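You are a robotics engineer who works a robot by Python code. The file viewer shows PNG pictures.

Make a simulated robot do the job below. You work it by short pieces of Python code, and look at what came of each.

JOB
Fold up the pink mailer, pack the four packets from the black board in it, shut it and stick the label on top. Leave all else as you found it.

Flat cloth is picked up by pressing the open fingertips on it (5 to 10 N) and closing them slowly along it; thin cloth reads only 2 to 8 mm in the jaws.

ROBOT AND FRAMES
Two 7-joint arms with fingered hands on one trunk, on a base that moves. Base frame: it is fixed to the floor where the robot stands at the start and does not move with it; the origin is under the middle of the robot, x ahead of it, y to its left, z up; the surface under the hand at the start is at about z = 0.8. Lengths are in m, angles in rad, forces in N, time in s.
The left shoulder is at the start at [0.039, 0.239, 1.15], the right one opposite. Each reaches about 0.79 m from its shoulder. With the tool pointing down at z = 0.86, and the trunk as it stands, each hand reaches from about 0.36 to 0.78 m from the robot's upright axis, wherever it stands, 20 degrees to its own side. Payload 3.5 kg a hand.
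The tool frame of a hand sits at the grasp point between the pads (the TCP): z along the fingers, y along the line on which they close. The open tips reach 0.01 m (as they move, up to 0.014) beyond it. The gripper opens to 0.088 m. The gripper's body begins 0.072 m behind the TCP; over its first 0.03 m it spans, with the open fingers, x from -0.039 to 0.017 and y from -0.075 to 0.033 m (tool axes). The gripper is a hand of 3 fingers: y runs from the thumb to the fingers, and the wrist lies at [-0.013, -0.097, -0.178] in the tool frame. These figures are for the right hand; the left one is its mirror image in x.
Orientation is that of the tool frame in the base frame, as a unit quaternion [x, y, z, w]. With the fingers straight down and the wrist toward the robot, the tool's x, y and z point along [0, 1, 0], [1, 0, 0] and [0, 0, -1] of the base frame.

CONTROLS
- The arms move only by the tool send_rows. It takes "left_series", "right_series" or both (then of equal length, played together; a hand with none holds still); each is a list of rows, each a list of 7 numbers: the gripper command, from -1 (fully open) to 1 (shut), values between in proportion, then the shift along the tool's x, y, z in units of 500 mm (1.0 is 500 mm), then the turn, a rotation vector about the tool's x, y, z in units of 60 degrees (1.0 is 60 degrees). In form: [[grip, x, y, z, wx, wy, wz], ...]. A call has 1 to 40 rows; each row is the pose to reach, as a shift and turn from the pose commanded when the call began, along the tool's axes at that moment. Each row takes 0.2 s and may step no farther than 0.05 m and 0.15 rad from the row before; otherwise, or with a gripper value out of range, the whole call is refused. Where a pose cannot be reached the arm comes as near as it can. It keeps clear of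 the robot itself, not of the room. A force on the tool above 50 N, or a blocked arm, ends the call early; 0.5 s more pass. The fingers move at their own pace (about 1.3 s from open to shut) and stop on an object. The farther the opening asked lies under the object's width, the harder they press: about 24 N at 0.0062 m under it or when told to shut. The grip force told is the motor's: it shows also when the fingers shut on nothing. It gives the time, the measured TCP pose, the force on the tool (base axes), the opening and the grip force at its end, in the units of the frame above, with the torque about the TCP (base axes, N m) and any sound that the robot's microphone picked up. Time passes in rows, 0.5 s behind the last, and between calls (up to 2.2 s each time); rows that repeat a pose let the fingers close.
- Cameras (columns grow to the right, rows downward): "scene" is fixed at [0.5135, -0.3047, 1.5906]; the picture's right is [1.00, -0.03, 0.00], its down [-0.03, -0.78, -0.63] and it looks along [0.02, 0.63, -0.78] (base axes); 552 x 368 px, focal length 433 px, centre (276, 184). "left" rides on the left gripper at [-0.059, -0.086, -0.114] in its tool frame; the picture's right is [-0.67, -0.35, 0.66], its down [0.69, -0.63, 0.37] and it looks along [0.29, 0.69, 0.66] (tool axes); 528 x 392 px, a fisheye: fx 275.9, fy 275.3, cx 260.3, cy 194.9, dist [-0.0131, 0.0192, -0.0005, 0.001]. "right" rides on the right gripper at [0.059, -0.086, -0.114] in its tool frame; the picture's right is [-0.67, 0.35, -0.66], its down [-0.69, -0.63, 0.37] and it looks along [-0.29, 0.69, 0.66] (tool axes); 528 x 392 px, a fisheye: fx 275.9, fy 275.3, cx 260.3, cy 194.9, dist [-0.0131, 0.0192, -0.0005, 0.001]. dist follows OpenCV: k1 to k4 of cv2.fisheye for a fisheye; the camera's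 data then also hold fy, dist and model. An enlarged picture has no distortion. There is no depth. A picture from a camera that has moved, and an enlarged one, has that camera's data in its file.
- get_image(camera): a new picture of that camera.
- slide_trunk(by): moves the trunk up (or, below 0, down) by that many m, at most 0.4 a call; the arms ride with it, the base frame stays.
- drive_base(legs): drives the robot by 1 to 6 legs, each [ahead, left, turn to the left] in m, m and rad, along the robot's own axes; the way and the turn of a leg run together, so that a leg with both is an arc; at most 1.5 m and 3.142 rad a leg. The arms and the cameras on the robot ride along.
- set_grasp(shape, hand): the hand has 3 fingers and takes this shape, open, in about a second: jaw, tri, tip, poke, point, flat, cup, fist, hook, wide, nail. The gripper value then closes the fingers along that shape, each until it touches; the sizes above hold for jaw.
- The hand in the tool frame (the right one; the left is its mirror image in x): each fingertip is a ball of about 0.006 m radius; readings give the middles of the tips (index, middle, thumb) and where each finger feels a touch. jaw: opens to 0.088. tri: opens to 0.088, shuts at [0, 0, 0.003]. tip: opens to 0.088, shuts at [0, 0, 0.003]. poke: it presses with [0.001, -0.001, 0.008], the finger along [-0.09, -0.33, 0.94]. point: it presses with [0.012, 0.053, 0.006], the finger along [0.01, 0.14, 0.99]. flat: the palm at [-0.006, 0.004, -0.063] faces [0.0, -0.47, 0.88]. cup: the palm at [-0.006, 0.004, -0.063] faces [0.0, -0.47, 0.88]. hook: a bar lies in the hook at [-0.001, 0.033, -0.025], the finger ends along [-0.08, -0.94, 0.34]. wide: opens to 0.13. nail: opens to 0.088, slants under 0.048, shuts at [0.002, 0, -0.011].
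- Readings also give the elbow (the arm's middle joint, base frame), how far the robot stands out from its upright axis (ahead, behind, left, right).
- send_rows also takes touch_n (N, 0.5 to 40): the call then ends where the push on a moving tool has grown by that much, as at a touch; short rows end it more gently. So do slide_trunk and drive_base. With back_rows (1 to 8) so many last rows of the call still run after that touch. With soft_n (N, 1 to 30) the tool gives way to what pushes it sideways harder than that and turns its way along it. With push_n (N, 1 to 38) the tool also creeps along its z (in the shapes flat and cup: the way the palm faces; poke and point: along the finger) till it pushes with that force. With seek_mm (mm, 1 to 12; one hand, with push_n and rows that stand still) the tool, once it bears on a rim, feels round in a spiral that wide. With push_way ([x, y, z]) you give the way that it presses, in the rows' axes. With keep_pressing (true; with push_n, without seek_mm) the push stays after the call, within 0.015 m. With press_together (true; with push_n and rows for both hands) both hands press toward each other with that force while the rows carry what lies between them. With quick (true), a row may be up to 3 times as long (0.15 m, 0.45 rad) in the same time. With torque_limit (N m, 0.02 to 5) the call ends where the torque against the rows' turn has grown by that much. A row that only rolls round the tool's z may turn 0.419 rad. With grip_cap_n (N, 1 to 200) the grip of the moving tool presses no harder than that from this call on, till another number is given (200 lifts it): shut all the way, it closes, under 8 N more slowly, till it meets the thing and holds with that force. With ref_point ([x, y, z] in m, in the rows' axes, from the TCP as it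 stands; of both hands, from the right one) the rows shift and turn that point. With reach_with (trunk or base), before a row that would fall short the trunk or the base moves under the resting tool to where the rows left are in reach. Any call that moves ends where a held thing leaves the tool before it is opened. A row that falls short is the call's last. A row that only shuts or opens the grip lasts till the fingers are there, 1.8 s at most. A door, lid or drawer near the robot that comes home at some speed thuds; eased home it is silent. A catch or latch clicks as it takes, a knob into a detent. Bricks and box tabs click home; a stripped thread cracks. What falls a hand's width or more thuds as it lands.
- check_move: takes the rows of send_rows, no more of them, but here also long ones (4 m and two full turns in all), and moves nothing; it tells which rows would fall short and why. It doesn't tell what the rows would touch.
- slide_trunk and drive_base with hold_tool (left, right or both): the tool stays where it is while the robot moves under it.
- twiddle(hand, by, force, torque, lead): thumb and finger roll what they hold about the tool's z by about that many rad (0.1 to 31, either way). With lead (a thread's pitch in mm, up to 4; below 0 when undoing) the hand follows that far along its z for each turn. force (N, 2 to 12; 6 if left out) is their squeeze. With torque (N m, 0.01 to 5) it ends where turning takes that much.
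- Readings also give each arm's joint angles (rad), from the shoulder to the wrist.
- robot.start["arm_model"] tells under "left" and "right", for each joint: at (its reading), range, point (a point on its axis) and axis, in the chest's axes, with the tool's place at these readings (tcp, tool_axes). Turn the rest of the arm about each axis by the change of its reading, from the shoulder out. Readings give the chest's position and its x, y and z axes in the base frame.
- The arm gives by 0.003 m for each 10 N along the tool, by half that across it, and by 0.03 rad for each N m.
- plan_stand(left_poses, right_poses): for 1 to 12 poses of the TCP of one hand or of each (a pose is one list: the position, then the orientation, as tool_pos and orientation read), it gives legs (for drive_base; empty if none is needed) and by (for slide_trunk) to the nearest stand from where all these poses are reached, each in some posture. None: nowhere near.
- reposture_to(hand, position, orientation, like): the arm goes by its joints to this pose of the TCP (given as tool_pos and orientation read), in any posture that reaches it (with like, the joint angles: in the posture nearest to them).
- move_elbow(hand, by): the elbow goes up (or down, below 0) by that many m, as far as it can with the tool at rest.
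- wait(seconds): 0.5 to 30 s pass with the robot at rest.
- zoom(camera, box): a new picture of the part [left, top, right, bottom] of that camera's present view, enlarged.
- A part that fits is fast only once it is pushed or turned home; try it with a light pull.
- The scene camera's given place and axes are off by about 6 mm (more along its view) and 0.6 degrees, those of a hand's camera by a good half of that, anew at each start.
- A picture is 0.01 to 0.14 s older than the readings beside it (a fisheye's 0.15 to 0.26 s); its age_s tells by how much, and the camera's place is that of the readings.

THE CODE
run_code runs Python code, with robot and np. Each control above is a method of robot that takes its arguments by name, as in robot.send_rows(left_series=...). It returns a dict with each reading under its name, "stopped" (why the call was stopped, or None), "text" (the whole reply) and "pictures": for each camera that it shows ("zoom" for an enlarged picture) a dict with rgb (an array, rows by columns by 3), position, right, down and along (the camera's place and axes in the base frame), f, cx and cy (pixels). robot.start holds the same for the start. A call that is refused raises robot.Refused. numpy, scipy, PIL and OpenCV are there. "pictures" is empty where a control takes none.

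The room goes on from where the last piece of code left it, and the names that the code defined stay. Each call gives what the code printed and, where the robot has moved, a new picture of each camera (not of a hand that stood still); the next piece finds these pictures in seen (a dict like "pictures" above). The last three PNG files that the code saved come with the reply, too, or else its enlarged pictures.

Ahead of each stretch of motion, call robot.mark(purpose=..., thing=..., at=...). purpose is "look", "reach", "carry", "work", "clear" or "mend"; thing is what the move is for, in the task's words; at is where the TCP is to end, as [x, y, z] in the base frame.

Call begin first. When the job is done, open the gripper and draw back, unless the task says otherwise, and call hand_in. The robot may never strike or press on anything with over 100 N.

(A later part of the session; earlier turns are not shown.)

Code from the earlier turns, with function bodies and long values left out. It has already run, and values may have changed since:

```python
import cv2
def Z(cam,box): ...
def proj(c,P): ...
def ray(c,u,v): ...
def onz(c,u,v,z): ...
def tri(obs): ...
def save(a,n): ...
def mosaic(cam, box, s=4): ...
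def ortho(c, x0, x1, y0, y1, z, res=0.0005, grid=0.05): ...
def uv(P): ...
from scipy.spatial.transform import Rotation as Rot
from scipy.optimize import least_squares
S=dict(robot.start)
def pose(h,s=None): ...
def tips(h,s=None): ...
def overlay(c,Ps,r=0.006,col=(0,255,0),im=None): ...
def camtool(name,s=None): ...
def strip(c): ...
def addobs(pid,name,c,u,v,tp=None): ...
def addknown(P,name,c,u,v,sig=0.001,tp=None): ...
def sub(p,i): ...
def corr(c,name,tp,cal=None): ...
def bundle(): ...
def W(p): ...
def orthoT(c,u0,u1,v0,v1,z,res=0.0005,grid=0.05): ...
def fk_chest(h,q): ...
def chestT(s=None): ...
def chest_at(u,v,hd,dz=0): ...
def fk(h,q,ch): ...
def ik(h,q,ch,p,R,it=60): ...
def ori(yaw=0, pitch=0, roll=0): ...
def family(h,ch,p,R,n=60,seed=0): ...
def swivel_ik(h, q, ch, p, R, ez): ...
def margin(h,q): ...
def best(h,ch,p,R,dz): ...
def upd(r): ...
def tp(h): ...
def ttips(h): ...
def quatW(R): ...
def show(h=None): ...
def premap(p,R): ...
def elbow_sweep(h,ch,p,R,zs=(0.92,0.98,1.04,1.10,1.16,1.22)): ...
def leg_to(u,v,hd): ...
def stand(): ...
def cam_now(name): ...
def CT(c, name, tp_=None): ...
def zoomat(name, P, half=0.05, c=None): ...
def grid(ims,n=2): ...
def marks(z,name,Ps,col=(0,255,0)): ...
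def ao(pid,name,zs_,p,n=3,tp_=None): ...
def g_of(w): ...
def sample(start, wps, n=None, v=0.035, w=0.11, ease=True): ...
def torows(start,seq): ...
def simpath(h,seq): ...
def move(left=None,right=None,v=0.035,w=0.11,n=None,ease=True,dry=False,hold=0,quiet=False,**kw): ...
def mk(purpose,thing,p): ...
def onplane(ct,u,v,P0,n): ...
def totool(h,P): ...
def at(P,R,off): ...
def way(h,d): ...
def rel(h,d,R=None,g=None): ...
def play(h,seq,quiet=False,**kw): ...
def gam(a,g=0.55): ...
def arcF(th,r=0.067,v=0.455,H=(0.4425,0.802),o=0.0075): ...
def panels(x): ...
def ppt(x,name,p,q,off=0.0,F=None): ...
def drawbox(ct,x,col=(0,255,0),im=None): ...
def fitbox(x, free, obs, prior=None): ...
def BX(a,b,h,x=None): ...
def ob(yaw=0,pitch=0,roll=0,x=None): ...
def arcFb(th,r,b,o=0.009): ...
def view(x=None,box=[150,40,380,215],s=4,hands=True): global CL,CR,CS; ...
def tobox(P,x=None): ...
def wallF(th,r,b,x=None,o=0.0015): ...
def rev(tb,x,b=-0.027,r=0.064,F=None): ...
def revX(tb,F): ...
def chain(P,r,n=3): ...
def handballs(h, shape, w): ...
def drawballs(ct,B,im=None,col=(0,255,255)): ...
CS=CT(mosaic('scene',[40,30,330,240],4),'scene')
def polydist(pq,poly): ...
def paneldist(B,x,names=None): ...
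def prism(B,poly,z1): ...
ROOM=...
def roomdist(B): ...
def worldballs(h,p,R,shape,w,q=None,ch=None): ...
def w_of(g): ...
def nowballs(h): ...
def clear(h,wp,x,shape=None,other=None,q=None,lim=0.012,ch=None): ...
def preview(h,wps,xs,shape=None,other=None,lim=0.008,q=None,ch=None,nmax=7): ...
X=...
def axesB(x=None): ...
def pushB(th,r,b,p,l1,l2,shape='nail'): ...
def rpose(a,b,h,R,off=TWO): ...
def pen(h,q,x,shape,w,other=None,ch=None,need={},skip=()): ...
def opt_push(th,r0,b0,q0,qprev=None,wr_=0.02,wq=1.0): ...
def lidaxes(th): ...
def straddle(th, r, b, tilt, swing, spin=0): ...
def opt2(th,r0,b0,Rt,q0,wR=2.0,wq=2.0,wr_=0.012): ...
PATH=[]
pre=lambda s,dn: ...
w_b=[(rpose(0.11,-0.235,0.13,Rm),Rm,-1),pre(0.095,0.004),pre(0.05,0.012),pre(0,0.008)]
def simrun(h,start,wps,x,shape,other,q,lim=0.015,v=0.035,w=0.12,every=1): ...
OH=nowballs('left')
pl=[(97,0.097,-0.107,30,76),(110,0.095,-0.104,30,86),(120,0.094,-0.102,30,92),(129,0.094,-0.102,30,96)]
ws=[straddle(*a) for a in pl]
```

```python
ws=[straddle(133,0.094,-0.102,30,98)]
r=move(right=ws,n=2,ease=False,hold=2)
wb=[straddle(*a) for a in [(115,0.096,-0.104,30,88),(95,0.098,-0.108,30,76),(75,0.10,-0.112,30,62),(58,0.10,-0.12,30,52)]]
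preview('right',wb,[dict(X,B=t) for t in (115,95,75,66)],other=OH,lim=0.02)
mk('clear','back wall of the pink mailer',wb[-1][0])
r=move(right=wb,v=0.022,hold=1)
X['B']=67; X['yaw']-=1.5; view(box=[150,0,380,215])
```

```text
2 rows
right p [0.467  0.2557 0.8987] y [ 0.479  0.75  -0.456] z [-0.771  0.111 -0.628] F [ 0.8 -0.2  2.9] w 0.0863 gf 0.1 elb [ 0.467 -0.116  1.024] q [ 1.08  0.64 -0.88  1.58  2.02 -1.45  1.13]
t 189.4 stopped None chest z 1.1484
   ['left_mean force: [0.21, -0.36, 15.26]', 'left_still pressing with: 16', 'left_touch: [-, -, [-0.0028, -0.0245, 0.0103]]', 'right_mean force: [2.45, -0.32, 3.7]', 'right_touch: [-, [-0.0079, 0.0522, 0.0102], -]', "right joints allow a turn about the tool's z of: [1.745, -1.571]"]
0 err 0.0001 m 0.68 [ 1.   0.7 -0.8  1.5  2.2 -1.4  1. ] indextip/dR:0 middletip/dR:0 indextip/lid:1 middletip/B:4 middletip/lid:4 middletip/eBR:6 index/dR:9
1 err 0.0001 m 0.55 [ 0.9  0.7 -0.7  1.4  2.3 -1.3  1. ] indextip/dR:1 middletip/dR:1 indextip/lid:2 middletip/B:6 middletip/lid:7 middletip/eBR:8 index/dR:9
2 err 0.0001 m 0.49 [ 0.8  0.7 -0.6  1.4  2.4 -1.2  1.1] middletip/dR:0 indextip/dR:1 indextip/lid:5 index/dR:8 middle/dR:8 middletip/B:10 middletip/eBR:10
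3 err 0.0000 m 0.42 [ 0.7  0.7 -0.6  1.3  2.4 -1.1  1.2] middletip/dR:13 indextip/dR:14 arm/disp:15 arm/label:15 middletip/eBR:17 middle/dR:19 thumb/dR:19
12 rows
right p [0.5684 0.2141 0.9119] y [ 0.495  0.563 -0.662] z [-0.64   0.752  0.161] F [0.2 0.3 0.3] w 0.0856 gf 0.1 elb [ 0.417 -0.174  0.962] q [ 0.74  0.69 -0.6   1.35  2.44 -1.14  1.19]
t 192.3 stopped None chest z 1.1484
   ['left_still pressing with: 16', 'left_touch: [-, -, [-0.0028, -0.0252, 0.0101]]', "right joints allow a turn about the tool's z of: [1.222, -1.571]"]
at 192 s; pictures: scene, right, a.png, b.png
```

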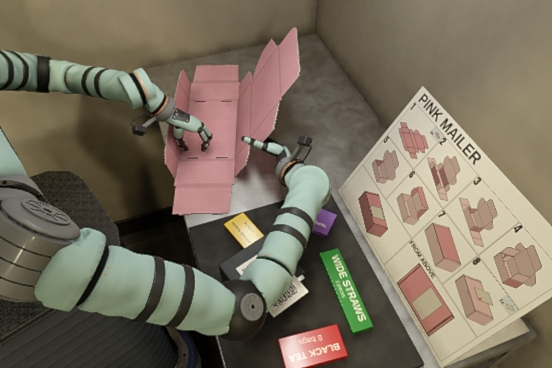

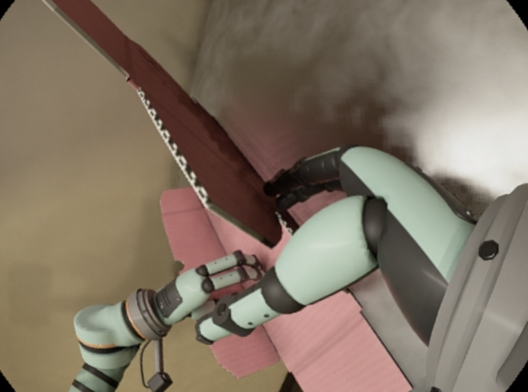

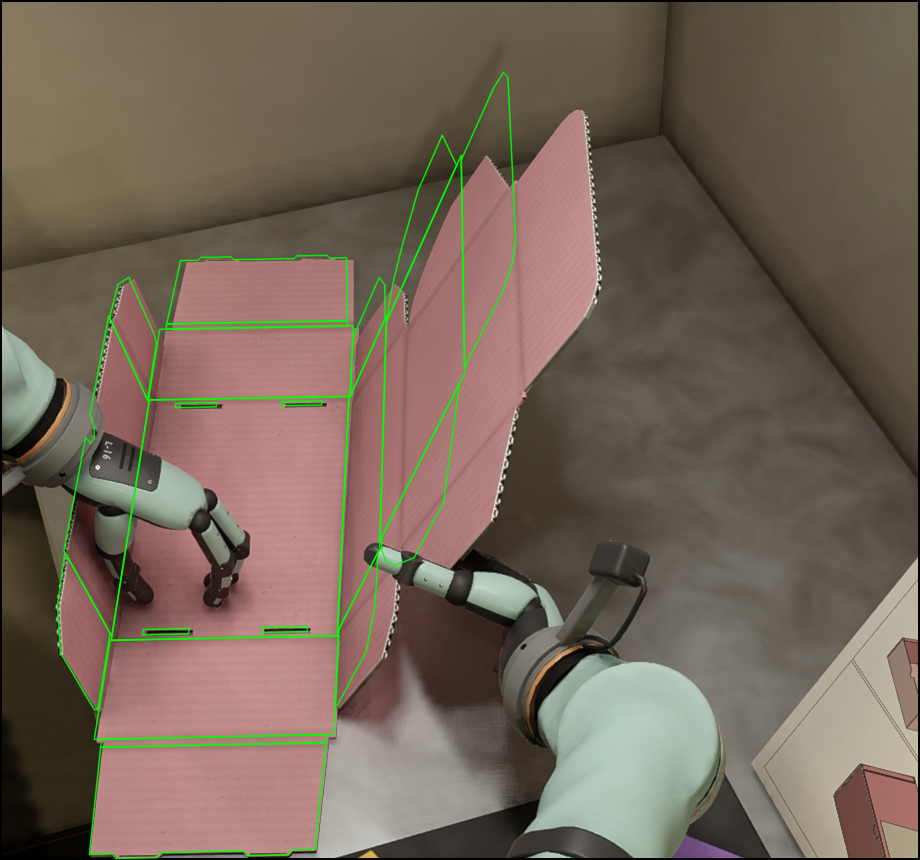

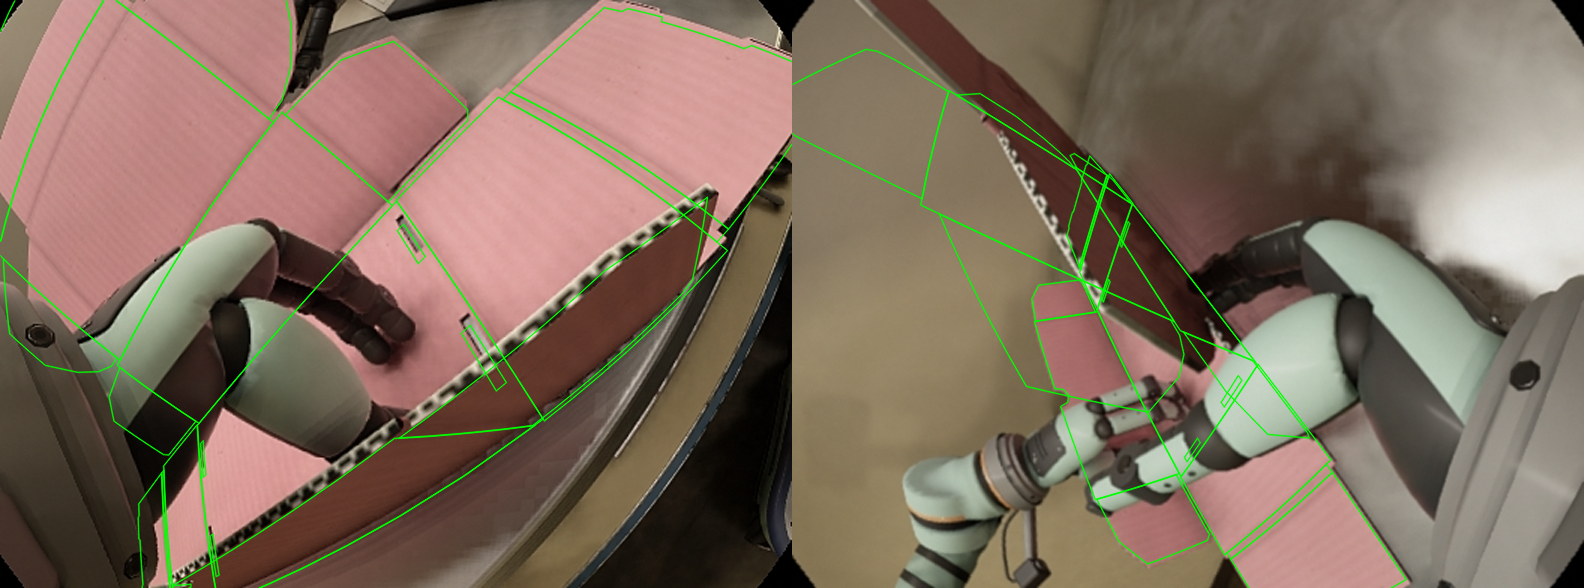

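```python
X=fitbox(dict(X,B=58),['u','v','yaw','F','B','lid'],[(CS,517,181,'lid',0.1345,0.103),(CS,525,398,'lid',0.1345,-0.103),(CS,486,156,'dL',0.069,0.103),(CS,494,519,'dR',0.069,0.103),(CS,145,632,'base',-0.051,-0.107),(CS,181,261,'iL',0.0765,-0.063),(CS,353,260,'iL',0.0765,0.063),(CS,97,741,'oR',0.0787,-0.0705),(CS,338,737,'oR',0.0787,0.0705),(CS,92,854,'iR',0.0765,-0.063),(CS,386,657,'eBR',0.065,0.059),(CS,62,656,'eFR',0.065,0.059),(CS,326,405,'base',0.051,0.107)])
print(S.get('right_touch'))
def touch(h,R,x,panel,p,q,shape='jaw',w=0.0,tags=('indextip','middletip','thumbtip'),gap=0.0,side=-1):
    # TCP pose whose fingertips just bear on the panel's outer (side=-1) or inner face at (p,q)
    B,T=handballs(h,shape,w); B=B[np.isin(T,tags)]; o,d,l,n=panels(x)[panel]; nn=-side*n
    Pw=B[:,:3]@R.T; s=Pw@nn+B[:,3]; wt=np.exp((s-s.max())/0.001); wt/=wt.sum()
    c=wt@Pw; c=c+nn*(s.max()-c@nn)
    return (o+p*d+q*l+(n*-0.003 if side<0 else 0)-gap*nn-c,R,g_of(w))
B0=X['B']
phis=[0,20,40,60,80,100,118,136]
xs=[dict(X,eBR=f,B=B0+14*min(1,f/30)*np.cos(np.radians(f))) for f in phis]
ys=np.interp(phis,[0,60,136],[108,95,78])
we=[touch('right',ob(y,48),x,'eBR',0.05,0.033) for y,x in zip(ys,xs)]
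pre0=touch('right',ob(108,48),xs[0],'eBR',0.055,0.036,gap=0.006)
Rc=tp('right')[1]; pc=tp('right')[0]
Rm=Rot.from_rotvec(0.55*Rot.from_matrix(pre0[1]@Rc.T).as_rotvec()).as_matrix()@Rc
A_,B_,Z_=axesB()
wt=[(pc-0.05*B_+0.012*Z_+0.005*A_,Rc,-1),(BX(0.11,-0.225,0.075),Rm,0.6),(pre0[0]-0.035*B_+0.01*Z_+0.004*A_,pre0[1],1.0),pre0]
OH=nowballs('left')
for ez in (None,1.02):
    q=None if ez is None else swivel_ik('right',np.array(S['right_joint angles']),chestT(),pc,Rc,ez)[0]
    q=simrun('right',tp('right')+(-1,),wt,X,'jaw',OH,q,lim=0.02,every=2)
preview('right',we,xs,other=OH,q=q,lim=0.02,nmax=14)
```

```text
{'u': 0.506, 'v': 0.394, 'z': 0.8032, 'yaw': -18.8, 'F': 78.0, 'pitch': 0, 'roll': 0, 'B': 57.9, 'lid': -0.2} res mm [1.5 0.2 1.1 2.5 1.2 2.8 1.7 0.1 0.7 1.  0.9 0.8 0.7]
[None, [-0.0079, 0.0522, 0.0102], None]
0.0 [ 0.7  0.7 -0.6  1.4  2.5 -1.1  1.2] [ 0.41 -0.19  0.96] [(0, 'indextip', 'dR'), (0, 'middletip', 'dR'), (6, 'index', 'dR'), (7, 'middle', 'dR')]
0.0 [ 0.6  0.8 -0.5  1.5  2.5 -1.2  1.1] [ 0.4  -0.22  0.96] [(4, 'indextip', 'dR'), (8, 'index', 'dR'), (15, 'middletip', 'dR')]
0.0 [ 0.6  0.8 -0.5  1.5  2.4 -1.2  0.9] [ 0.39 -0.22  0.95] [(8, 'indextip', 'dR'), (10, 'index', 'dR'), (14, 'arm', 'disp'), (14, 'arm', 'label')]
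0.0 [ 0.5  0.7 -0.4  1.5  2.3 -1.1  0.7] [ 0.38 -0.22  0.94] [(6, 'arm', 'disp'), (8, 'arm', 'label'), (15, 'index', 'dR'), (16, 'indextip', 'dR')]
0.0 [ 0.5  0.7 -0.3  1.6  2.2 -1.1  0.5] [ 0.37 -0.22  0.93] [(-3, 'arm', 'disp'), (1, 'arm', 'label')]
0.0 [ 0.5  0.7 -0.3  1.6  2.2 -1.1  0.3] [ 0.36 -0.22  0.92] [(-10, 'arm', 'disp'), (-8, 'arm', 'label'), (12, 'wrist', 'disp')]
0.0 [ 0.4  0.6 -0.2  1.6  2.1 -1.2  0.1] [ 0.34 -0.21  0.91] [(-17, 'arm', 'disp'), (-17, 'arm', 'label'), (1, 'wrist', 'disp'), (19, 'wrist', 'label')]
0.0 [ 0.4  0.5 -0.2  1.6  2.1 -1.2 -0.2] [ 0.33 -0.2   0.9 ] [(-28, 'arm', 'disp'), (-26, 'arm', 'label'), (-9, 'wrist', 'disp'), (11, 'wrist', 'label')]
0.0 [ 0.4  0.5 -0.1  1.6  2.1 -1.2 -0.4] [ 0.32 -0.19  0.89] [(-40, 'arm', 'disp'), (-34, 'arm', 'label'), (-19, 'wrist', 'disp'), (4, 'wrist', 'label')]
0.0 [ 0.3  0.4 -0.1  1.6  2.1 -1.2 -0.7] [ 0.31 -0.17  0.88] [(-43, 'arm', 'disp'), (-41, 'arm', 'label'), (-26, 'wrist', 'disp'), (-1, 'wrist', 'label')]
0.0 [ 0.3  0.3 -0.1  1.5  2.1 -1.3 -1. ] [ 0.3  -0.16  0.87] [(-43, 'arm', 'disp'), (-41, 'arm', 'label'), (-29, 'wrist', 'disp'), (-4, 'camera', 'yel')]
0.0 [ 0.4  0.3 -0.1  1.4  2.  -1.3 -1.1] [ 0.31 -0.13  0.87] [(-43, 'arm', 'disp'), (-31, 'arm', 'label'), (-20, 'camera', 'yel'), (-12, 'wrist', 'disp')]
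0.0 [ 0.9  0.9 -1.   1.4  2.8 -0.9  0.9] [ 0.45 -0.21  1.02] [(0, 'indextip', 'dR'), (0, 'middletip', 'dR'), (6, 'index', 'dR'), (7, 'middle', 'dR')]
0.0 [ 0.8  1.  -0.9  1.5  2.8 -0.9  0.8] [ 0.43 -0.24  1.02] [(4, 'indextip', 'dR'), (8, 'index', 'dR'), (15, 'middletip', 'dR')]
0.0 [ 0.8  1.  -0.8  1.5  2.7 -0.9  0.6] [ 0.42 -0.24  1.01] [(8, 'indextip', 'dR'), (10, 'index', 'dR'), (20, 'middletip', 'dR')]
0.0 [ 0.7  1.  -0.8  1.5  2.6 -0.9  0.4] [ 0.41 -0.25  1.  ] [(15, 'index', 'dR'), (16, 'indextip', 'dR')]
0.0 [ 0.6  0.9 -0.7  1.6  2.5 -0.9  0.2] [ 0.4  -0.25  0.99] [(19, 'arm', 'disp')]
0.0 [ 0.6  0.9 -0.6  1.6  2.5 -0.8  0. ] [ 0.39 -0.25  0.98] [(11, 'arm', 'disp'), (12, 'wrist', 'disp'), (16, 'arm', 'label')]
0.0 [ 0.5  0.9 -0.6  1.6  2.4 -0.8 -0.2] [ 0.38 -0.25  0.96] [(1, 'wrist', 'disp'), (3, 'arm', 'disp'), (6, 'arm', 'label'), (19, 'wrist', 'label')]
0.0 [ 0.5  0.8 -0.5  1.6  2.4 -0.9 -0.4] [ 0.36 -0.24  0.94] [(-9, 'wrist', 'disp'), (-8, 'arm', 'disp'), (-6, 'arm', 'label'), (11, 'wrist', 'label')]
0.0 [ 0.4  0.7 -0.4  1.6  2.3 -0.9 -0.6] [ 0.35 -0.23  0.93] [(-21, 'arm', 'disp'), (-20, 'arm', 'label'), (-19, 'wrist', 'disp'), (4, 'wrist', 'label')]
0.0 [ 0.4  0.6 -0.4  1.6  2.3 -1.  -0.9] [ 0.34 -0.22  0.91] [(-35, 'arm', 'disp'), (-35, 'arm', 'label'), (-26, 'wrist', 'disp'), (-1, 'wrist', 'label')]
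0.0 [ 0.4  0.6 -0.3  1.5  2.3 -1.  -1.1] [ 0.33 -0.2   0.89] [(-43, 'arm', 'disp'), (-41, 'arm', 'label'), (-29, 'wrist', 'disp'), (-4, 'camera', 'yel')]
0.0 [ 0.4  0.5 -0.3  1.4  2.2 -1.  -1.2] [ 0.33 -0.17  0.89] [(-43, 'arm', 'disp'), (-43, 'arm', 'label'), (-20, 'camera', 'yel'), (-12, 'wrist', 'disp')]
0 err 0.0002 m 0.64 [ 0.4  0.5 -0.3  1.5  2.2 -1.  -1.2] arm/disp:-43 arm/label:-42 camera/yel:-20 wrist/disp:-12 index/eBR:-7 camera/board:-3 wrist/pur:-2 indextip/eBR:0 wrist/yel:0 middle/eBR:3 wrist/board:5 thumbtip/table:6 flange/board:9 camera/table:10
1 err 0.0001 m 0.80 [ 0.4  0.5 -0.4  1.6  2.1 -0.8 -1.1] arm/disp:-41 arm/label:-24 wrist/disp:-21 camera/yel:-8 index/eBR:-6 indextip/eBR:0 wrist/yel:0 camera/board:8 middle/eBR:9 flange/yel:11 middletip/eBR:11 arm/yel:12 thumbtip/eBR:13 wrist/label:16
2 err 0.0001 m 0.78 [ 0.3  0.5 -0.4  1.7  1.9 -0.6 -1. ] arm/disp:-41 arm/label:-12 index/eBR:-1 wrist/disp:-1 indextip/eBR:0 wrist/yel:6 middle/eBR:8 middletip/eBR:8 flange/yel:12 thumbtip/eBR:12 camera/yel:14 camera/board:15 arm/yel:18 thumb/eBR:20
3 err 0.0000 m 0.71 [ 0.3  0.5 -0.5  1.8  1.6 -0.5 -0.9] arm/disp:-28 index/eBR:0 indextip/eBR:0 arm/label:5 middle/eBR:5 middletip/eBR:5 thumbtip/eBR:11 wrist/yel:13 wrist/disp:20
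4 err 0.0000 m 0.67 [ 0.3  0.4 -0.5  1.8  1.3 -0.4 -0.6] arm/disp:-8 indextip/eBR:0 index/eBR:1 middletip/eBR:2 middle/eBR:3 thumbtip/eBR:10
5 err 0.0000 m 0.66 [ 0.3  0.3 -0.5  1.9  1.  -0.5 -0.5] middletip/eBR:0 indextip/eBR:1 middle/eBR:2 index/eBR:4 thumbtip/eBR:8 arm/disp:17
6 err 0.0000 m 0.54 [ 0.3  0.1 -0.4  1.8  0.9 -0.5 -0.4] middletip/eBR:0 indextip/eBR:3 middle/eBR:4 index/eBR:7 thumbtip/eBR:7 thumb/eBR:20
7 err 0.0000 m 0.44 [ 0.3  0.  -0.4  1.8  0.8 -0.5 -0.4] middletip/eBR:0 indextip/eBR:5 middle/eBR:5 thumbtip/eBR:5 index/eBR:11 thumb/eBR:17
at 192 s; pictures: none, as the robot has not moved
```

```python
def optt(h,x,panel,p0,q0_,qs,Rt=None,shape='jaw',w=0.0,other=None,wR=1.5,wq=2.0,sp=(0.006,0.008),ez=None,need=None,tags=('indextip','middletip','thumbtip'),label='',gap=0.0,ch=None):
    ch=ch or chestT(); B,T=handballs(h,shape,w); Bt=B[np.isin(T,tags)]; o,d,l,n=panels(x)[panel]
    nd={'fing':0.0,'body':0.008,'room':0.022,'tip':-0.001}; nd.update(need or {})
    def con(p,R):
        Pw=p+Bt[:,:3]@R.T-o; s=Pw@n+Bt[:,3]; wt=np.exp((s-s.max())/0.0015); wt/=wt.sum(); c=wt@Pw
        return c@d,c@l,s.max()+0.003+gap
    def f(q):
        r,p,R=pen(h,q,x,shape,w,other,ch,nd); a,b,c=con(p,R)
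        ex=[c/0.0007,(a-p0)/sp[0],(b-q0_)/sp[1]]
        if ez is not None: ex.append((fk(h,q,ch)[2][3][2]-ez)/0.02)
        return np.r_[r,ex,(q-qs)*wq,(Rot.from_matrix(R@Rt.T).as_rotvec()*wR if Rt is not None else [])]
    o_=least_squares(f,qs,max_nfev=30); p,R,P,_=fk(h,o_.x,ch)
    print(label,'cost %.1f'%o_.cost,np.round(o_.x,1),'pq',np.round(con(p,R),3),'z',np.round(R[:,2],2),'y',np.round(R[:,1],2),'elb',np.round(P[3],2),[c for c in clear(h,(p,R,g_of(w)),x,shape,other,o_.x,0.02,ch)[2] if c[2] in ROOM or c[1] not in('index','middle','thumb','indextip','middletip','thumbtip')][:4])
    return o_.x,(p,R,g_of(w))
q=np.array([1.0,0.8,-1.0,1.4,2.4,-0.9,0.0]); EP=[]
for f,x in zip(phis,xs):
    Rt=ob(np.interp(f,[0,60,136],[100,90,80]),25,np.interp(f,[0,60],[35,5]))
    q,_=ik('right',q,chestT(),*touch('right',Rt,x,'eBR',0.052,0.04)[:2])
    q,wp=optt('right',x,'eBR',0.052,0.038,q,Rt,other=OH,ez=1.03,label=f); EP.append((q,wp))
```

```text
0 cost 0.4 [ 1.   0.8 -1.1  1.4  2.4 -0.8 -0.4] pq [ 0.052  0.038 -0.   ] z [-0.5   0.37 -0.78] y [0.38 0.91 0.19] elb [ 0.46 -0.18  1.02] [(10, 'palm', 'dR'), (15, 'middletip', 'table'), (18, 'thumbtip', 'table')]
20 cost 0.1 [ 0.9  0.9 -1.1  1.7  2.2 -0.4 -0.4] pq [ 0.052  0.038 -0.   ] z [-0.34  0.51 -0.79] y [0.45 0.83 0.34] elb [ 0.45 -0.22  1.03] [(14, 'palm', 'dR')]
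40 cost 1.7 [ 1.   1.  -1.3  1.8  2.  -0.1 -0.3] pq [ 0.051  0.038 -0.   ] z [-0.24  0.57 -0.79] y [0.47 0.78 0.42] elb [ 0.45 -0.22  1.04] [(16, 'palm', 'dR')]
60 cost 2.0 [ 1.   0.9 -1.5  2.   2.1  0.7 -1. ] pq [0.052 0.037 0.   ] z [ 0.12  0.69 -0.72] y [0.55 0.55 0.62] elb [ 0.46 -0.2   1.04] []
80 cost 1.0 [ 1.   0.9 -1.4  2.   2.5  0.6 -1.4] pq [ 0.052  0.038 -0.   ] z [ 0.1   0.61 -0.78] y [0.53 0.63 0.56] elb [ 0.46 -0.19  1.04] []
100 cost 0.8 [ 1.1  0.9 -1.4  2.   2.6  0.7 -1.5] pq [0.052 0.038 0.   ] z [ 0.17  0.58 -0.8 ] y [0.45 0.67 0.58] elb [ 0.46 -0.18  1.04] []
118 cost 0.8 [ 1.1  0.8 -1.4  1.9  2.6  0.7 -1.5] pq [0.052 0.038 0.   ] z [ 0.17  0.58 -0.79] y [0.5  0.64 0.58] elb [ 0.47 -0.16  1.04] []
136 cost 0.9 [ 1.1  0.8 -1.4  1.8  2.6  0.7 -1.4] pq [0.052 0.038 0.   ] z [ 0.18  0.58 -0.79] y [0.53 0.62 0.58] elb [ 0.47 -0.14  1.04] []
at 192 s; pictures: none, as the robot has not moved
```

```python
_pen0=pen
def pen(h,q,*a,**k):
    r,p,R=_pen0(h,q,*a,**k); return np.r_[r,max(q[5]+0.55,0)/0.08],p,R
q=np.array([1.0,0.8,-1.1,1.4,2.4,-0.8,-0.4]); EP=[]
for f,x in zip(phis,xs):
    Rt=ob(np.interp(f,[0,60,136],[90,85,80]),np.interp(f,[0,80],[12,16]),np.interp(f,[0,80,136],[38,12,0]))
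    q,_=ik('right',q,chestT(),*touch('right',Rt,x,'eBR',0.052,0.04)[:2])
    q,wp=optt('right',x,'eBR',0.052,0.038,q,Rt,other=OH,ez=1.03,label=f,wR=3); EP.append((q,wp))
E0=EP[0][1]; n0=panels(xs[0])['eBR'][3]
pc,Rc=tp('right'); Rm=Rot.from_rotvec(0.45*Rot.from_matrix(E0[1]@Rc.T).as_rotvec()).as_matrix()@Rc
wt=[(pc-0.05*B_+0.014*Z_+0.008*A_,Rc,-1),(BX(0.115,-0.22,0.09),Rm,0.4),(E0[0]-0.035*B_+0.02*Z_+0.012*A_,E0[1],1.0),(E0[0]+0.007*A_,E0[1],1.0)]
for ez in (None,1.01,1.05):
    print(ez); q=None if ez is None else swivel_ik('right',np.array(S['right_joint angles']),chestT(),pc,Rc,ez)[0]
    q=simrun('right',tp('right')+(-1,),wt,X,'jaw',OH,q,lim=0.02,every=3)
    for (qq,wp),x in zip(EP,xs):
        q,e,o=clear('right',wp,x,'jaw',OH,q,0.025); print('  ',round(e,4),np.round(q,1),np.round(fk('right',q,chestT())[2][3],2),[c for c in o if c[1] in('arm','wrist','camera','flange','palm')][:3])
```

```text
0 cost 0.0 [ 1.   0.9 -1.1  1.4  2.4 -0.7 -0.3] pq [0.052 0.038 0.   ] z [-0.5   0.39 -0.77] y [0.44 0.89 0.16] elb [ 0.46 -0.19  1.03] [(11, 'palm', 'dR'), (15, 'middletip', 'table'), (18, 'thumbtip', 'table')]
20 cost 0.1 [ 1.   0.9 -1.1  1.6  2.1 -0.5 -0.1] pq [ 0.052  0.038 -0.   ] z [-0.42  0.42 -0.8 ] y [0.46 0.86 0.21] elb [ 0.45 -0.21  1.03] [(8, 'palm', 'dR')]
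40 cost 0.9 [ 0.9  0.9 -1.1  1.8  1.5 -0.5  0.5] pq [ 0.053  0.037 -0.   ] z [-0.37  0.42 -0.83] y [0.57 0.81 0.15] elb [ 0.45 -0.21  1.03] [(8, 'palm', 'dR')]
60 cost 1.1 [ 0.9  0.9 -1.1  1.9  1.2 -0.5  1. ] pq [ 0.052  0.039 -0.   ] z [-0.36  0.49 -0.79] y [0.69 0.71 0.13] elb [ 0.45 -0.21  1.02] [(8, 'palm', 'dR')]
80 cost 2.0 [ 0.9  0.9 -1.1  1.9  0.6 -0.5  1.3] pq [ 0.053  0.044 -0.   ] z [-0.11  0.52 -0.85] y [0.6  0.72 0.36] elb [ 0.45 -0.2   1.02] []
100 cost 0.7 [ 1.   0.8 -1.2  1.9  0.4 -0.6  1.3] pq [ 0.052  0.039 -0.   ] z [ 0.09  0.44 -0.9 ] y [0.42 0.8  0.43] elb [ 0.46 -0.17  1.03] []
118 cost 0.2 [ 1.1  0.7 -1.2  1.9  0.6 -0.8  1.3] pq [ 0.052  0.038 -0.   ] z [ 0.13  0.33 -0.94] y [0.46 0.82 0.35] elb [ 0.47 -0.14  1.03] []
136 cost 0.0 [ 1.1  0.7 -1.2  1.8  0.7 -0.9  1.2] pq [0.052 0.038 0.   ] z [ 0.14  0.26 -0.96] y [0.47 0.83 0.29] elb [ 0.47 -0.12  1.03] []
None
0.0 [ 0.7  0.7 -0.6  1.4  2.5 -1.2  1.2] [ 0.42 -0.19  0.96] [(0, 'indextip', 'dR'), (1, 'middletip', 'dR'), (7, 'index', 'dR'), (7, 'middle', 'dR')]
0.0 [ 0.7  0.8 -0.5  1.5  2.5 -1.2  1. ] [ 0.4  -0.22  0.97] [(10, 'indextip', 'dR'), (12, 'index', 'dR')]
0.0 [ 0.6  0.8 -0.5  1.5  2.4 -1.3  0.8] [ 0.4  -0.21  0.96] []
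0.0 [ 0.6  0.7 -0.4  1.5  2.2 -1.3  0.5] [ 0.4  -0.2   0.96] [(16, 'arm', 'disp'), (19, 'arm', 'label')]
0.0 [ 0.6  0.7 -0.4  1.5  2.1 -1.3  0.2] [ 0.4  -0.19  0.95] [(9, 'arm', 'disp'), (13, 'arm', 'label'), (18, 'indextip', 'eBR'), (20, 'index', 'eBR')]
0.0 [ 0.7  0.5 -0.4  1.4  1.9 -1.3  0.1] [ 0.4  -0.15  0.93] [(-5, 'arm', 'disp'), (-1, 'arm', 'label'), (6, 'index', 'eBR'), (6, 'indextip', 'eBR')]
   0.0001 [ 0.7  0.5 -0.5  1.4  1.9 -1.3  0.1] [ 0.4  -0.16  0.93] [(-7, 'arm', 'disp'), (-3, 'arm', 'label'), (11, 'palm', 'dR')]
   0.0001 [ 0.6  0.6 -0.5  1.6  1.8 -1.2  0.2] [ 0.38 -0.17  0.92] [(-5, 'arm', 'disp'), (-4, 'arm', 'label'), (8, 'palm', 'dR')]
   0.0 [ 0.6  0.6 -0.5  1.8  1.5 -1.1  0.5] [ 0.38 -0.18  0.92] [(1, 'arm', 'disp'), (6, 'arm', 'label'), (8, 'palm', 'dR')]
   0.0001 [ 0.6  0.6 -0.5  1.8  1.3 -1.1  0.7] [ 0.37 -0.17  0.92] [(-3, 'arm', 'disp'), (7, 'arm', 'label'), (8, 'palm', 'dR')]
   0.0001 [ 0.5  0.5 -0.5  1.9  1.  -1.   0.6] [ 0.36 -0.17  0.9 ] [(-5, 'arm', 'disp'), (14, 'arm', 'label')]
   0.0 [ 0.6  0.5 -0.6  1.9  0.8 -1.   0.5] [ 0.36 -0.15  0.9 ] [(-6, 'arm', 'disp'), (14, 'arm', 'label')]
   0.0001 [ 0.6  0.4 -0.6  1.9  0.8 -1.2  0.6] [ 0.37 -0.12  0.9 ] [(-7, 'arm', 'disp'), (15, 'arm', 'label')]
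   0.0 [ 0.7  0.3 -0.6  1.8  0.8 -1.2  0.6] [ 0.38 -0.1   0.91] [(-11, 'arm', 'disp'), (13, 'arm', 'label')]
1.01
0.0 [ 0.9  0.9 -0.9  1.4  2.8 -1.   0.9] [ 0.44 -0.21  1.01] [(0, 'indextip', 'dR'), (1, 'middletip', 'dR'), (7, 'index', 'dR'), (7, 'middle', 'dR')]
0.0 [ 0.8  1.  -0.9  1.5  2.7 -1.   0.8] [ 0.43 -0.23  1.02] [(10, 'indextip', 'dR'), (12, 'index', 'dR')]
0.0 [ 0.8  1.  -0.8  1.5  2.6 -1.1  0.5] [ 0.43 -0.23  1.01] []
0.0 [ 0.8  0.9 -0.8  1.5  2.5 -1.1  0.3] [ 0.43 -0.23  1.01] []
0.0 [ 0.8  0.9 -0.8  1.5  2.3 -1.   0.1] [ 0.43 -0.22  1.  ] [(18, 'indextip', 'eBR'), (20, 'index', 'eBR')]
0.0 [ 0.8  0.7 -0.8  1.4  2.1 -1.  -0.1] [ 0.43 -0.18  0.98] [(6, 'index', 'eBR'), (6, 'indextip', 'eBR'), (9, 'thumbtip', 'eBR'), (11, 'thumb', 'eBR')]
   0.0002 [ 0.8  0.7 -0.8  1.4  2.1 -1.  -0.1] [ 0.43 -0.18  0.98] [(11, 'palm', 'dR'), (22, 'arm', 'disp'), (25, 'arm', 'label')]
   0.0002 [ 0.8  0.8 -0.8  1.6  1.9 -0.8  0. ] [ 0.42 -0.2   0.98] [(8, 'palm', 'dR')]
   0.0 [ 0.8  0.9 -1.   1.8  1.5 -0.7  0.5] [ 0.44 -0.21  1.  ] [(8, 'palm', 'dR')]
   0.0 [ 0.8  0.8 -0.9  1.9  1.2 -0.7  0.9] [ 0.43 -0.2   0.99] [(8, 'palm', 'dR')]
   0.0 [ 0.7  0.8 -0.9  1.9  0.8 -0.7  0.9] [ 0.42 -0.2   0.97] []
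   0.0 [ 0.8  0.7 -0.9  1.9  0.7 -0.8  0.8] [ 0.42 -0.17  0.96] []
   0.0 [ 0.9  0.6 -0.9  1.9  0.7 -1.   0.9] [ 0.43 -0.14  0.97] [(25, 'arm', 'disp')]
   0.0 [ 0.9  0.6 -1.   1.8  0.7 -1.1  0.9] [ 0.44 -0.12  0.97] []
1.05
0.0 [ 0.9  0.9 -1.   1.4  2.8 -0.9  0.9] [ 0.45 -0.21  1.02] [(0, 'indextip', 'dR'), (1, 'middletip', 'dR'), (7, 'index', 'dR'), (7, 'middle', 'dR')]
0.0 [ 0.8  1.  -0.9  1.5  2.8 -1.   0.8] [ 0.43 -0.23  1.02] [(10, 'indextip', 'dR'), (12, 'index', 'dR')]
0.0 [ 0.8  1.  -0.8  1.5  2.6 -1.   0.5] [ 0.43 -0.23  1.02] []
0.0 [ 0.8  0.9 -0.8  1.5  2.5 -1.   0.3] [ 0.43 -0.23  1.01] []
0.0 [ 0.8  0.9 -0.8  1.5  2.3 -1.   0. ] [ 0.43 -0.22  1.  ] [(18, 'indextip', 'eBR'), (20, 'index', 'eBR')]
0.0 [ 0.8  0.8 -0.8  1.4  2.2 -1.  -0.1] [ 0.43 -0.18  0.98] [(6, 'index', 'eBR'), (6, 'indextip', 'eBR'), (9, 'thumbtip', 'eBR'), (11, 'thumb', 'eBR')]
   0.0002 [ 0.8  0.8 -0.8  1.4  2.1 -0.9 -0.1] [ 0.43 -0.18  0.98] [(11, 'palm', 'dR'), (23, 'arm', 'disp')]
   0.0002 [ 0.8  0.8 -0.9  1.6  1.9 -0.8  0. ] [ 0.43 -0.2   0.99] [(8, 'palm', 'dR')]
   0.0 [ 0.9  0.9 -1.   1.8  1.5 -0.6  0.5] [ 0.44 -0.21  1.01] [(8, 'palm', 'dR')]
   0.0 [ 0.8  0.9 -1.   1.9  1.2 -0.6  0.9] [ 0.43 -0.21  1.  ] [(8, 'palm', 'dR')]
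   0.0 [ 0.8  0.8 -0.9  1.9  0.8 -0.7  1. ] [ 0.42 -0.2   0.97] []
   0.0 [ 0.8  0.7 -0.9  1.9  0.7 -0.7  0.9] [ 0.43 -0.18  0.97] []
   0.0 [ 0.9  0.6 -1.   1.9  0.7 -1.   0.9] [ 0.44 -0.14  0.97] []
   0.0 [ 0.9  0.6 -1.   1.8  0.7 -1.   1. ] [ 0.44 -0.12  0.98] []
at 192 s; pictures: none, as the robot has not moved
```

```python
mk('reach','back right ear of the pink mailer',wt[-1][0])
r=move(right=[wt[0],(wt[1][0]+[0,0,0.01],wt[1][1],0.6)],v=0.03,w=0.13)
r=upd(robot.move_elbow(hand='right',by=0.08)); show('right')
q=simrun('right',tp('right')+(0.6,),wt[2:],X,'jaw',OH,None,lim=0.02,every=2)
for (qq,wp),x in zip(EP,xs):
    q,e,o=clear('right',wp,x,'jaw',OH,q,0.03); print('  ',round(e,4),np.round(q,1),np.round(fk('right',q,chestT())[2][3],2),[c for c in o if c[1] in('arm','wrist','camera','flange','palm')][:3])
view(box=[150,0,380,215],hands=False)
```

```text
8 rows
right p [0.5428 0.1476 0.9039] y [ 0.64   0.714 -0.284] z [-0.767  0.578 -0.278] F [-0.1  0.1 -0.2] w 0.0191 gf 11.4 elb [ 0.402 -0.217  0.966] q [ 0.64  0.79 -0.46  1.51  2.34 -1.31  0.74]
t 194.4 stopped None chest z 1.1488
   ['left_still pressing with: 16', 'left_touch: [-, -, [-0.0031, -0.0234, 0.0105]]', "right joints allow a turn about the tool's z of: [1.745, -1.222]"]
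right p [0.5428 0.1474 0.9038] y [ 0.638  0.715 -0.284] z [-0.769  0.576 -0.278] F [ 0.8 -0.4 -0.2] w 0.0165 gf 0.0 elb [ 0.436 -0.244  1.044] q [ 0.88  1.04 -0.98  1.53  2.73 -0.96  0.38]
t 195.6 stopped None chest z 1.1487
0.0001 [ 0.9  1.  -1.   1.5  2.7 -1.   0.3] [ 0.44 -0.24  1.04] []
0.0 [ 0.9  1.  -1.   1.5  2.6 -1.   0.2] [ 0.44 -0.23  1.04] []
0.0 [ 0.9  1.  -0.9  1.5  2.5 -0.9  0. ] [ 0.44 -0.23  1.03] []
0.0 [ 0.9  0.9 -0.9  1.5  2.3 -0.9 -0.1] [ 0.44 -0.22  1.02] [(16, 'index', 'eBR'), (16, 'indextip', 'eBR'), (17, 'index', 'dR')]
0.0 [ 0.9  0.8 -1.   1.4  2.3 -0.9 -0.2] [ 0.45 -0.18  1.01] [(6, 'index', 'eBR'), (6, 'indextip', 'eBR'), (9, 'thumbtip', 'eBR'), (11, 'thumb', 'eBR')]
   0.0002 [ 0.9  0.8 -1.   1.4  2.3 -0.8 -0.2] [ 0.45 -0.19  1.01] [(11, 'palm', 'dR'), (30, 'palm', 'eBR')]
   0.0 [ 0.9  0.9 -1.   1.6  2.1 -0.6 -0.1] [ 0.44 -0.21  1.02] [(8, 'palm', 'dR')]
   0.0002 [ 1.1  1.  -1.3  1.8  1.5 -0.4  0.6] [ 0.46 -0.2   1.06] [(8, 'palm', 'dR')]
   0.0001 [ 1.   0.9 -1.2  1.9  1.1 -0.5  1.1] [ 0.46 -0.2   1.04] [(8, 'palm', 'dR')]
   0.0 [ 0.9  0.9 -1.   1.9  0.7 -0.6  1.1] [ 0.44 -0.2   1.  ] [(30, 'palm', 'dR')]
   0.0001 [ 0.9  0.8 -1.1  1.9  0.6 -0.7  1. ] [ 0.44 -0.18  1.  ] []
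   0.0 [ 1.   0.7 -1.1  1.9  0.6 -0.9  1.1] [ 0.46 -0.15  1.  ] []
   0.0 [ 1.1  0.7 -1.1  1.8  0.7 -1.   1.1] [ 0.46 -0.12  1.01] []
at 196 s; pictures: scene, right, a.png
```

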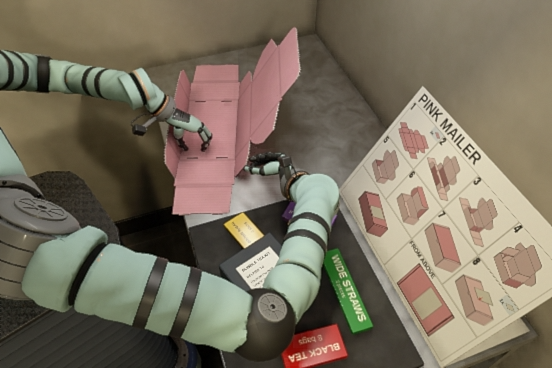

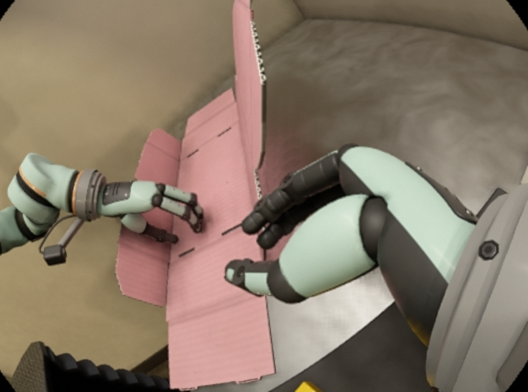

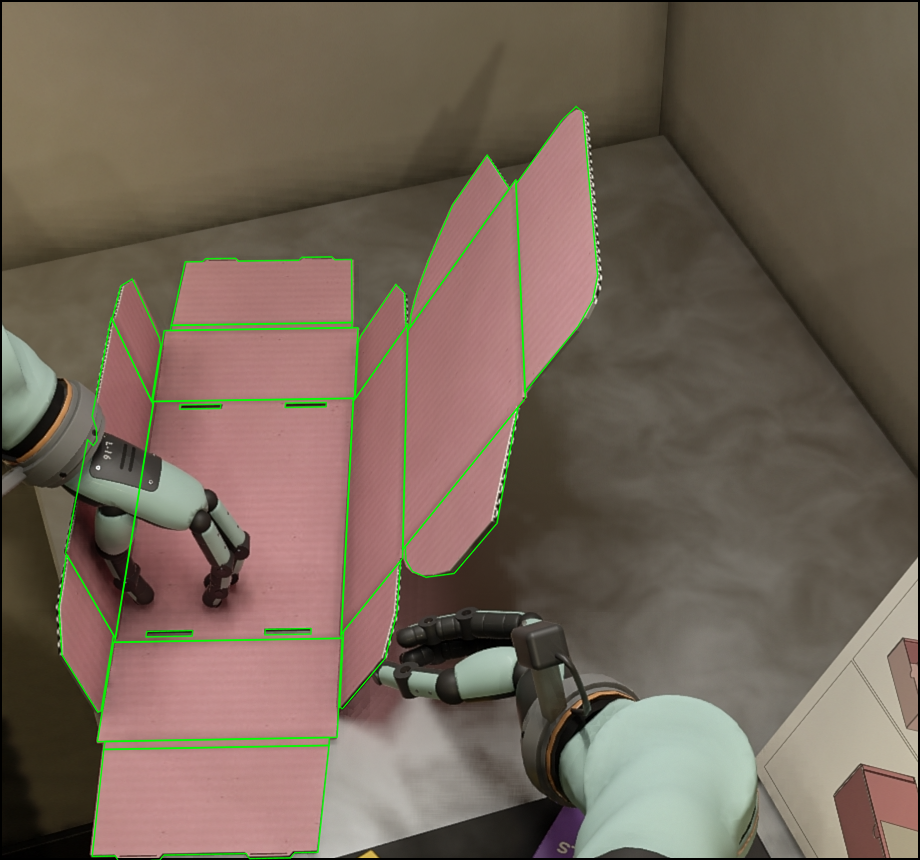

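```python
import inspect
mk('reach','back right ear of the pink mailer',wt[-1][0])
move(right=wt[2:],v=0.025)
mk('work','back right ear of the pink mailer',EP[-1][1][0])
move(right=[e[1] for e in EP[:4]],v=0.012,w=0.09)
show('left')
view(xs[3])
```

```text
10 rows
right p [0.5526 0.2015 0.828 ] y [0.435 0.887 0.153] z [-0.51   0.383 -0.77 ] F [0.1 0.6 0.5] w 0.0002 gf 24.4 elb [ 0.439 -0.181  0.993] q [ 0.85  0.78 -0.86  1.42  2.2  -0.94 -0.1 ]
t 198.0 stopped None chest z 1.1483
   ['left_still pressing with: 16', 'left_touch: [-, -, [-0.003, -0.0249, 0.0098]]', "right joints allow a turn about the tool's z of: [2.618, -1.047]"]
7 rows
right p [0.5033 0.2322 0.8516] y [0.694 0.707 0.134] z [-0.35   0.494 -0.796] F [-0.4 -1.6 -1.6] w 0.0002 gf 24.1 elb [ 0.44  -0.208  1.008] q [ 0.85  0.88 -1.    1.87  1.21 -0.61  0.95]
t 199.9 stopped None chest z 1.1483
   ['left_still pressing with: 16', 'left_touch: [-, [0.0067, 0.0198, 0.0096], [-0.0029, -0.0251, 0.0103]]', 'right_touch: [-, [-0.0061, 0.0327, -0.0695], -]', "right joints allow a turn about the tool's z of: [1.571, 0.0]"]
left p [0.4477 0.3294 0.8135] y [ 0.955 -0.297  0.013] z [ 0.013 -0.002 -1.   ] F [ 0.1 -1.1 14.9] w 0.0302 gf 0.1 elb [0.142 0.56  0.953] q [ 0.7   0.71 -0.83  2.02  0.98 -1.4   0.94]
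t 199.9 stopped None chest z 1.1483
at 200 s; pictures: scene, right, a.png, b.png
```

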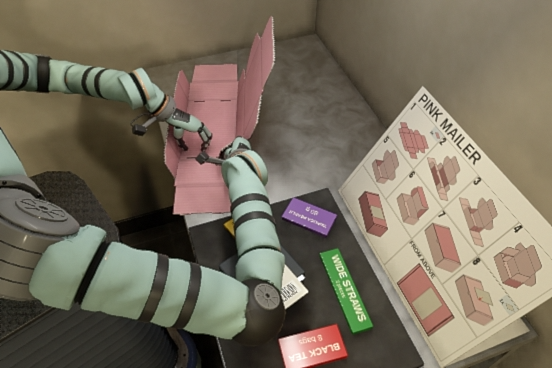

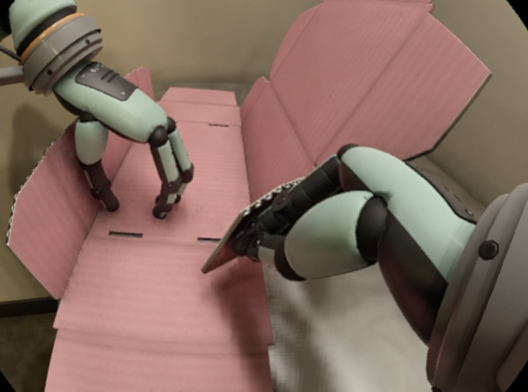

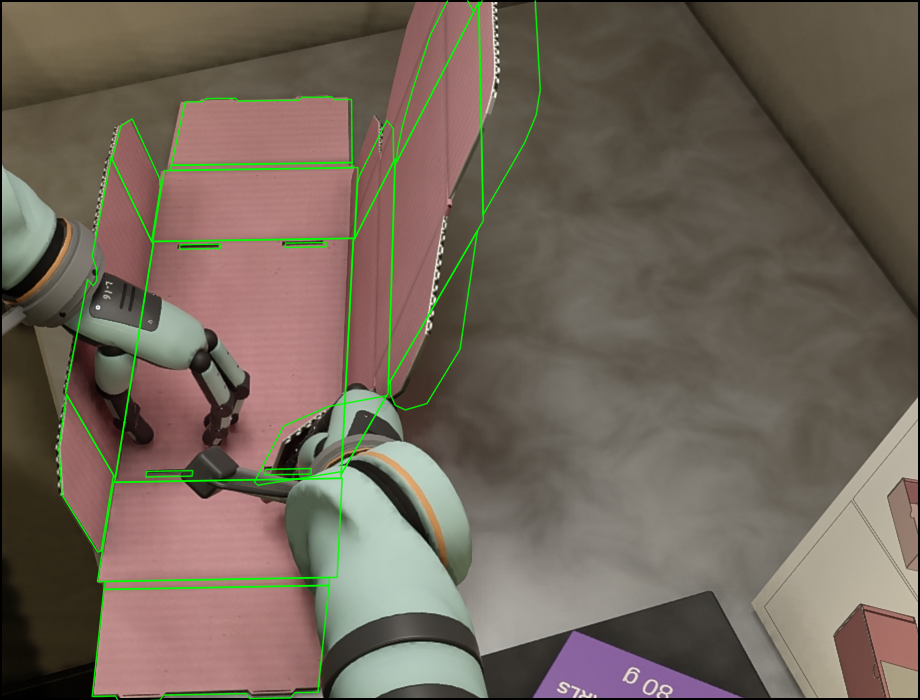

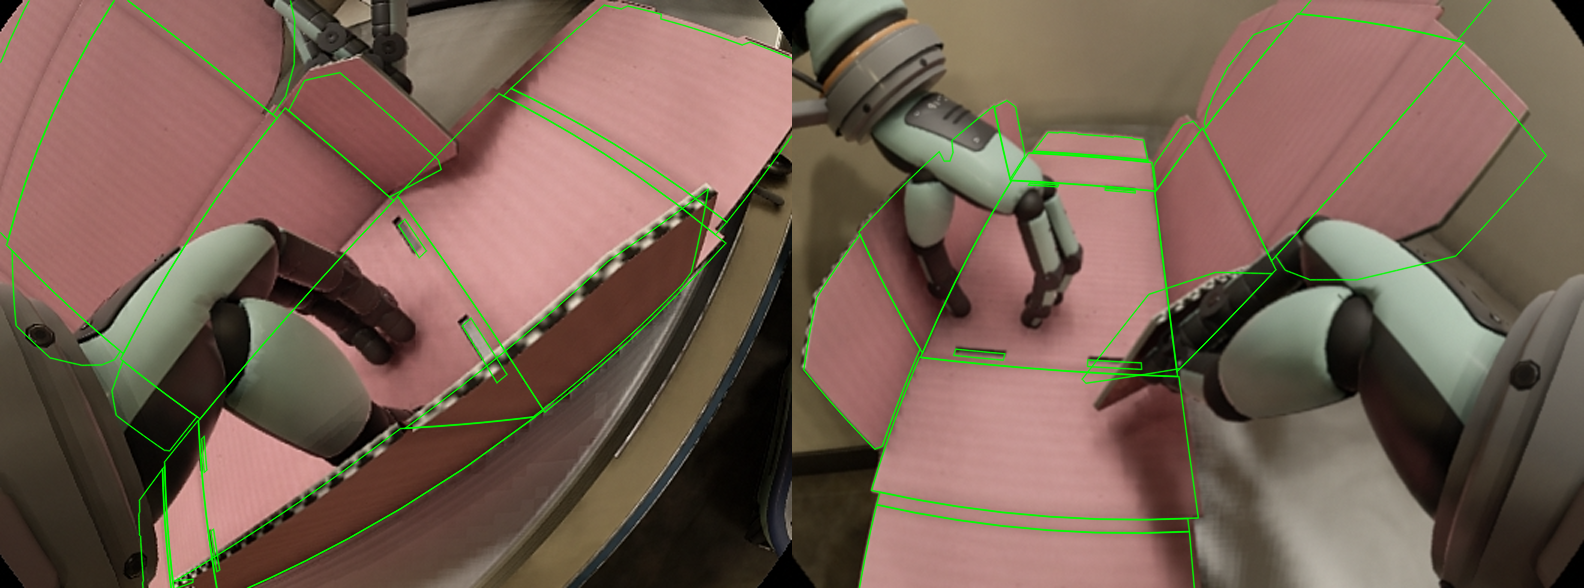

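```python
print(xs[3])
zl=zoomat('left',ppt(xs[3],'eBR',0.03,0.05),0.07); ZL=CT(zl,'left'); 
zr=zoomat('right',ppt(xs[3],'eBR',0.02,0.06),0.06); ZR=CT(zr,'right')
save(np.hstack([cv2.resize(zl['rgb'],(700,700)),cv2.resize(zr['rgb'],(700,700))]),'c.png'); print(zl['rgb'].shape,zr['rgb'].shape)
x2=fitbox(xs[3],['B','eBR','lid'],[(CR,1527-792,112,'dR',0.069,0.103),(CR,1449-792,222,'dR',0.069,0.059),(CR,1098-792,408,'eBR',0.063,0.005),(CL,456,155,'eBR',0.063,0.005),(CS,450,203,'dR',0.0,0.127)])
view(x2)
```

```text
{'u': 0.506, 'v': 0.394, 'z': 0.8032, 'yaw': -18.8, 'F': 78.0, 'pitch': 0, 'roll': 0, 'B': np.float64(64.9), 'lid': -0.2, 'eBR': 60}
(528, 528, 3) (528, 528, 3)
{'u': 0.506, 'v': 0.394, 'z': 0.8032, 'yaw': -18.8, 'F': 78.0, 'pitch': 0, 'roll': 0, 'B': 68.8, 'lid': 1.9, 'eBR': 49.3} res mm [2.7 5.6 1.8 1.8 9.5]
at 200 s; pictures: c.png, a.png, b.png
```

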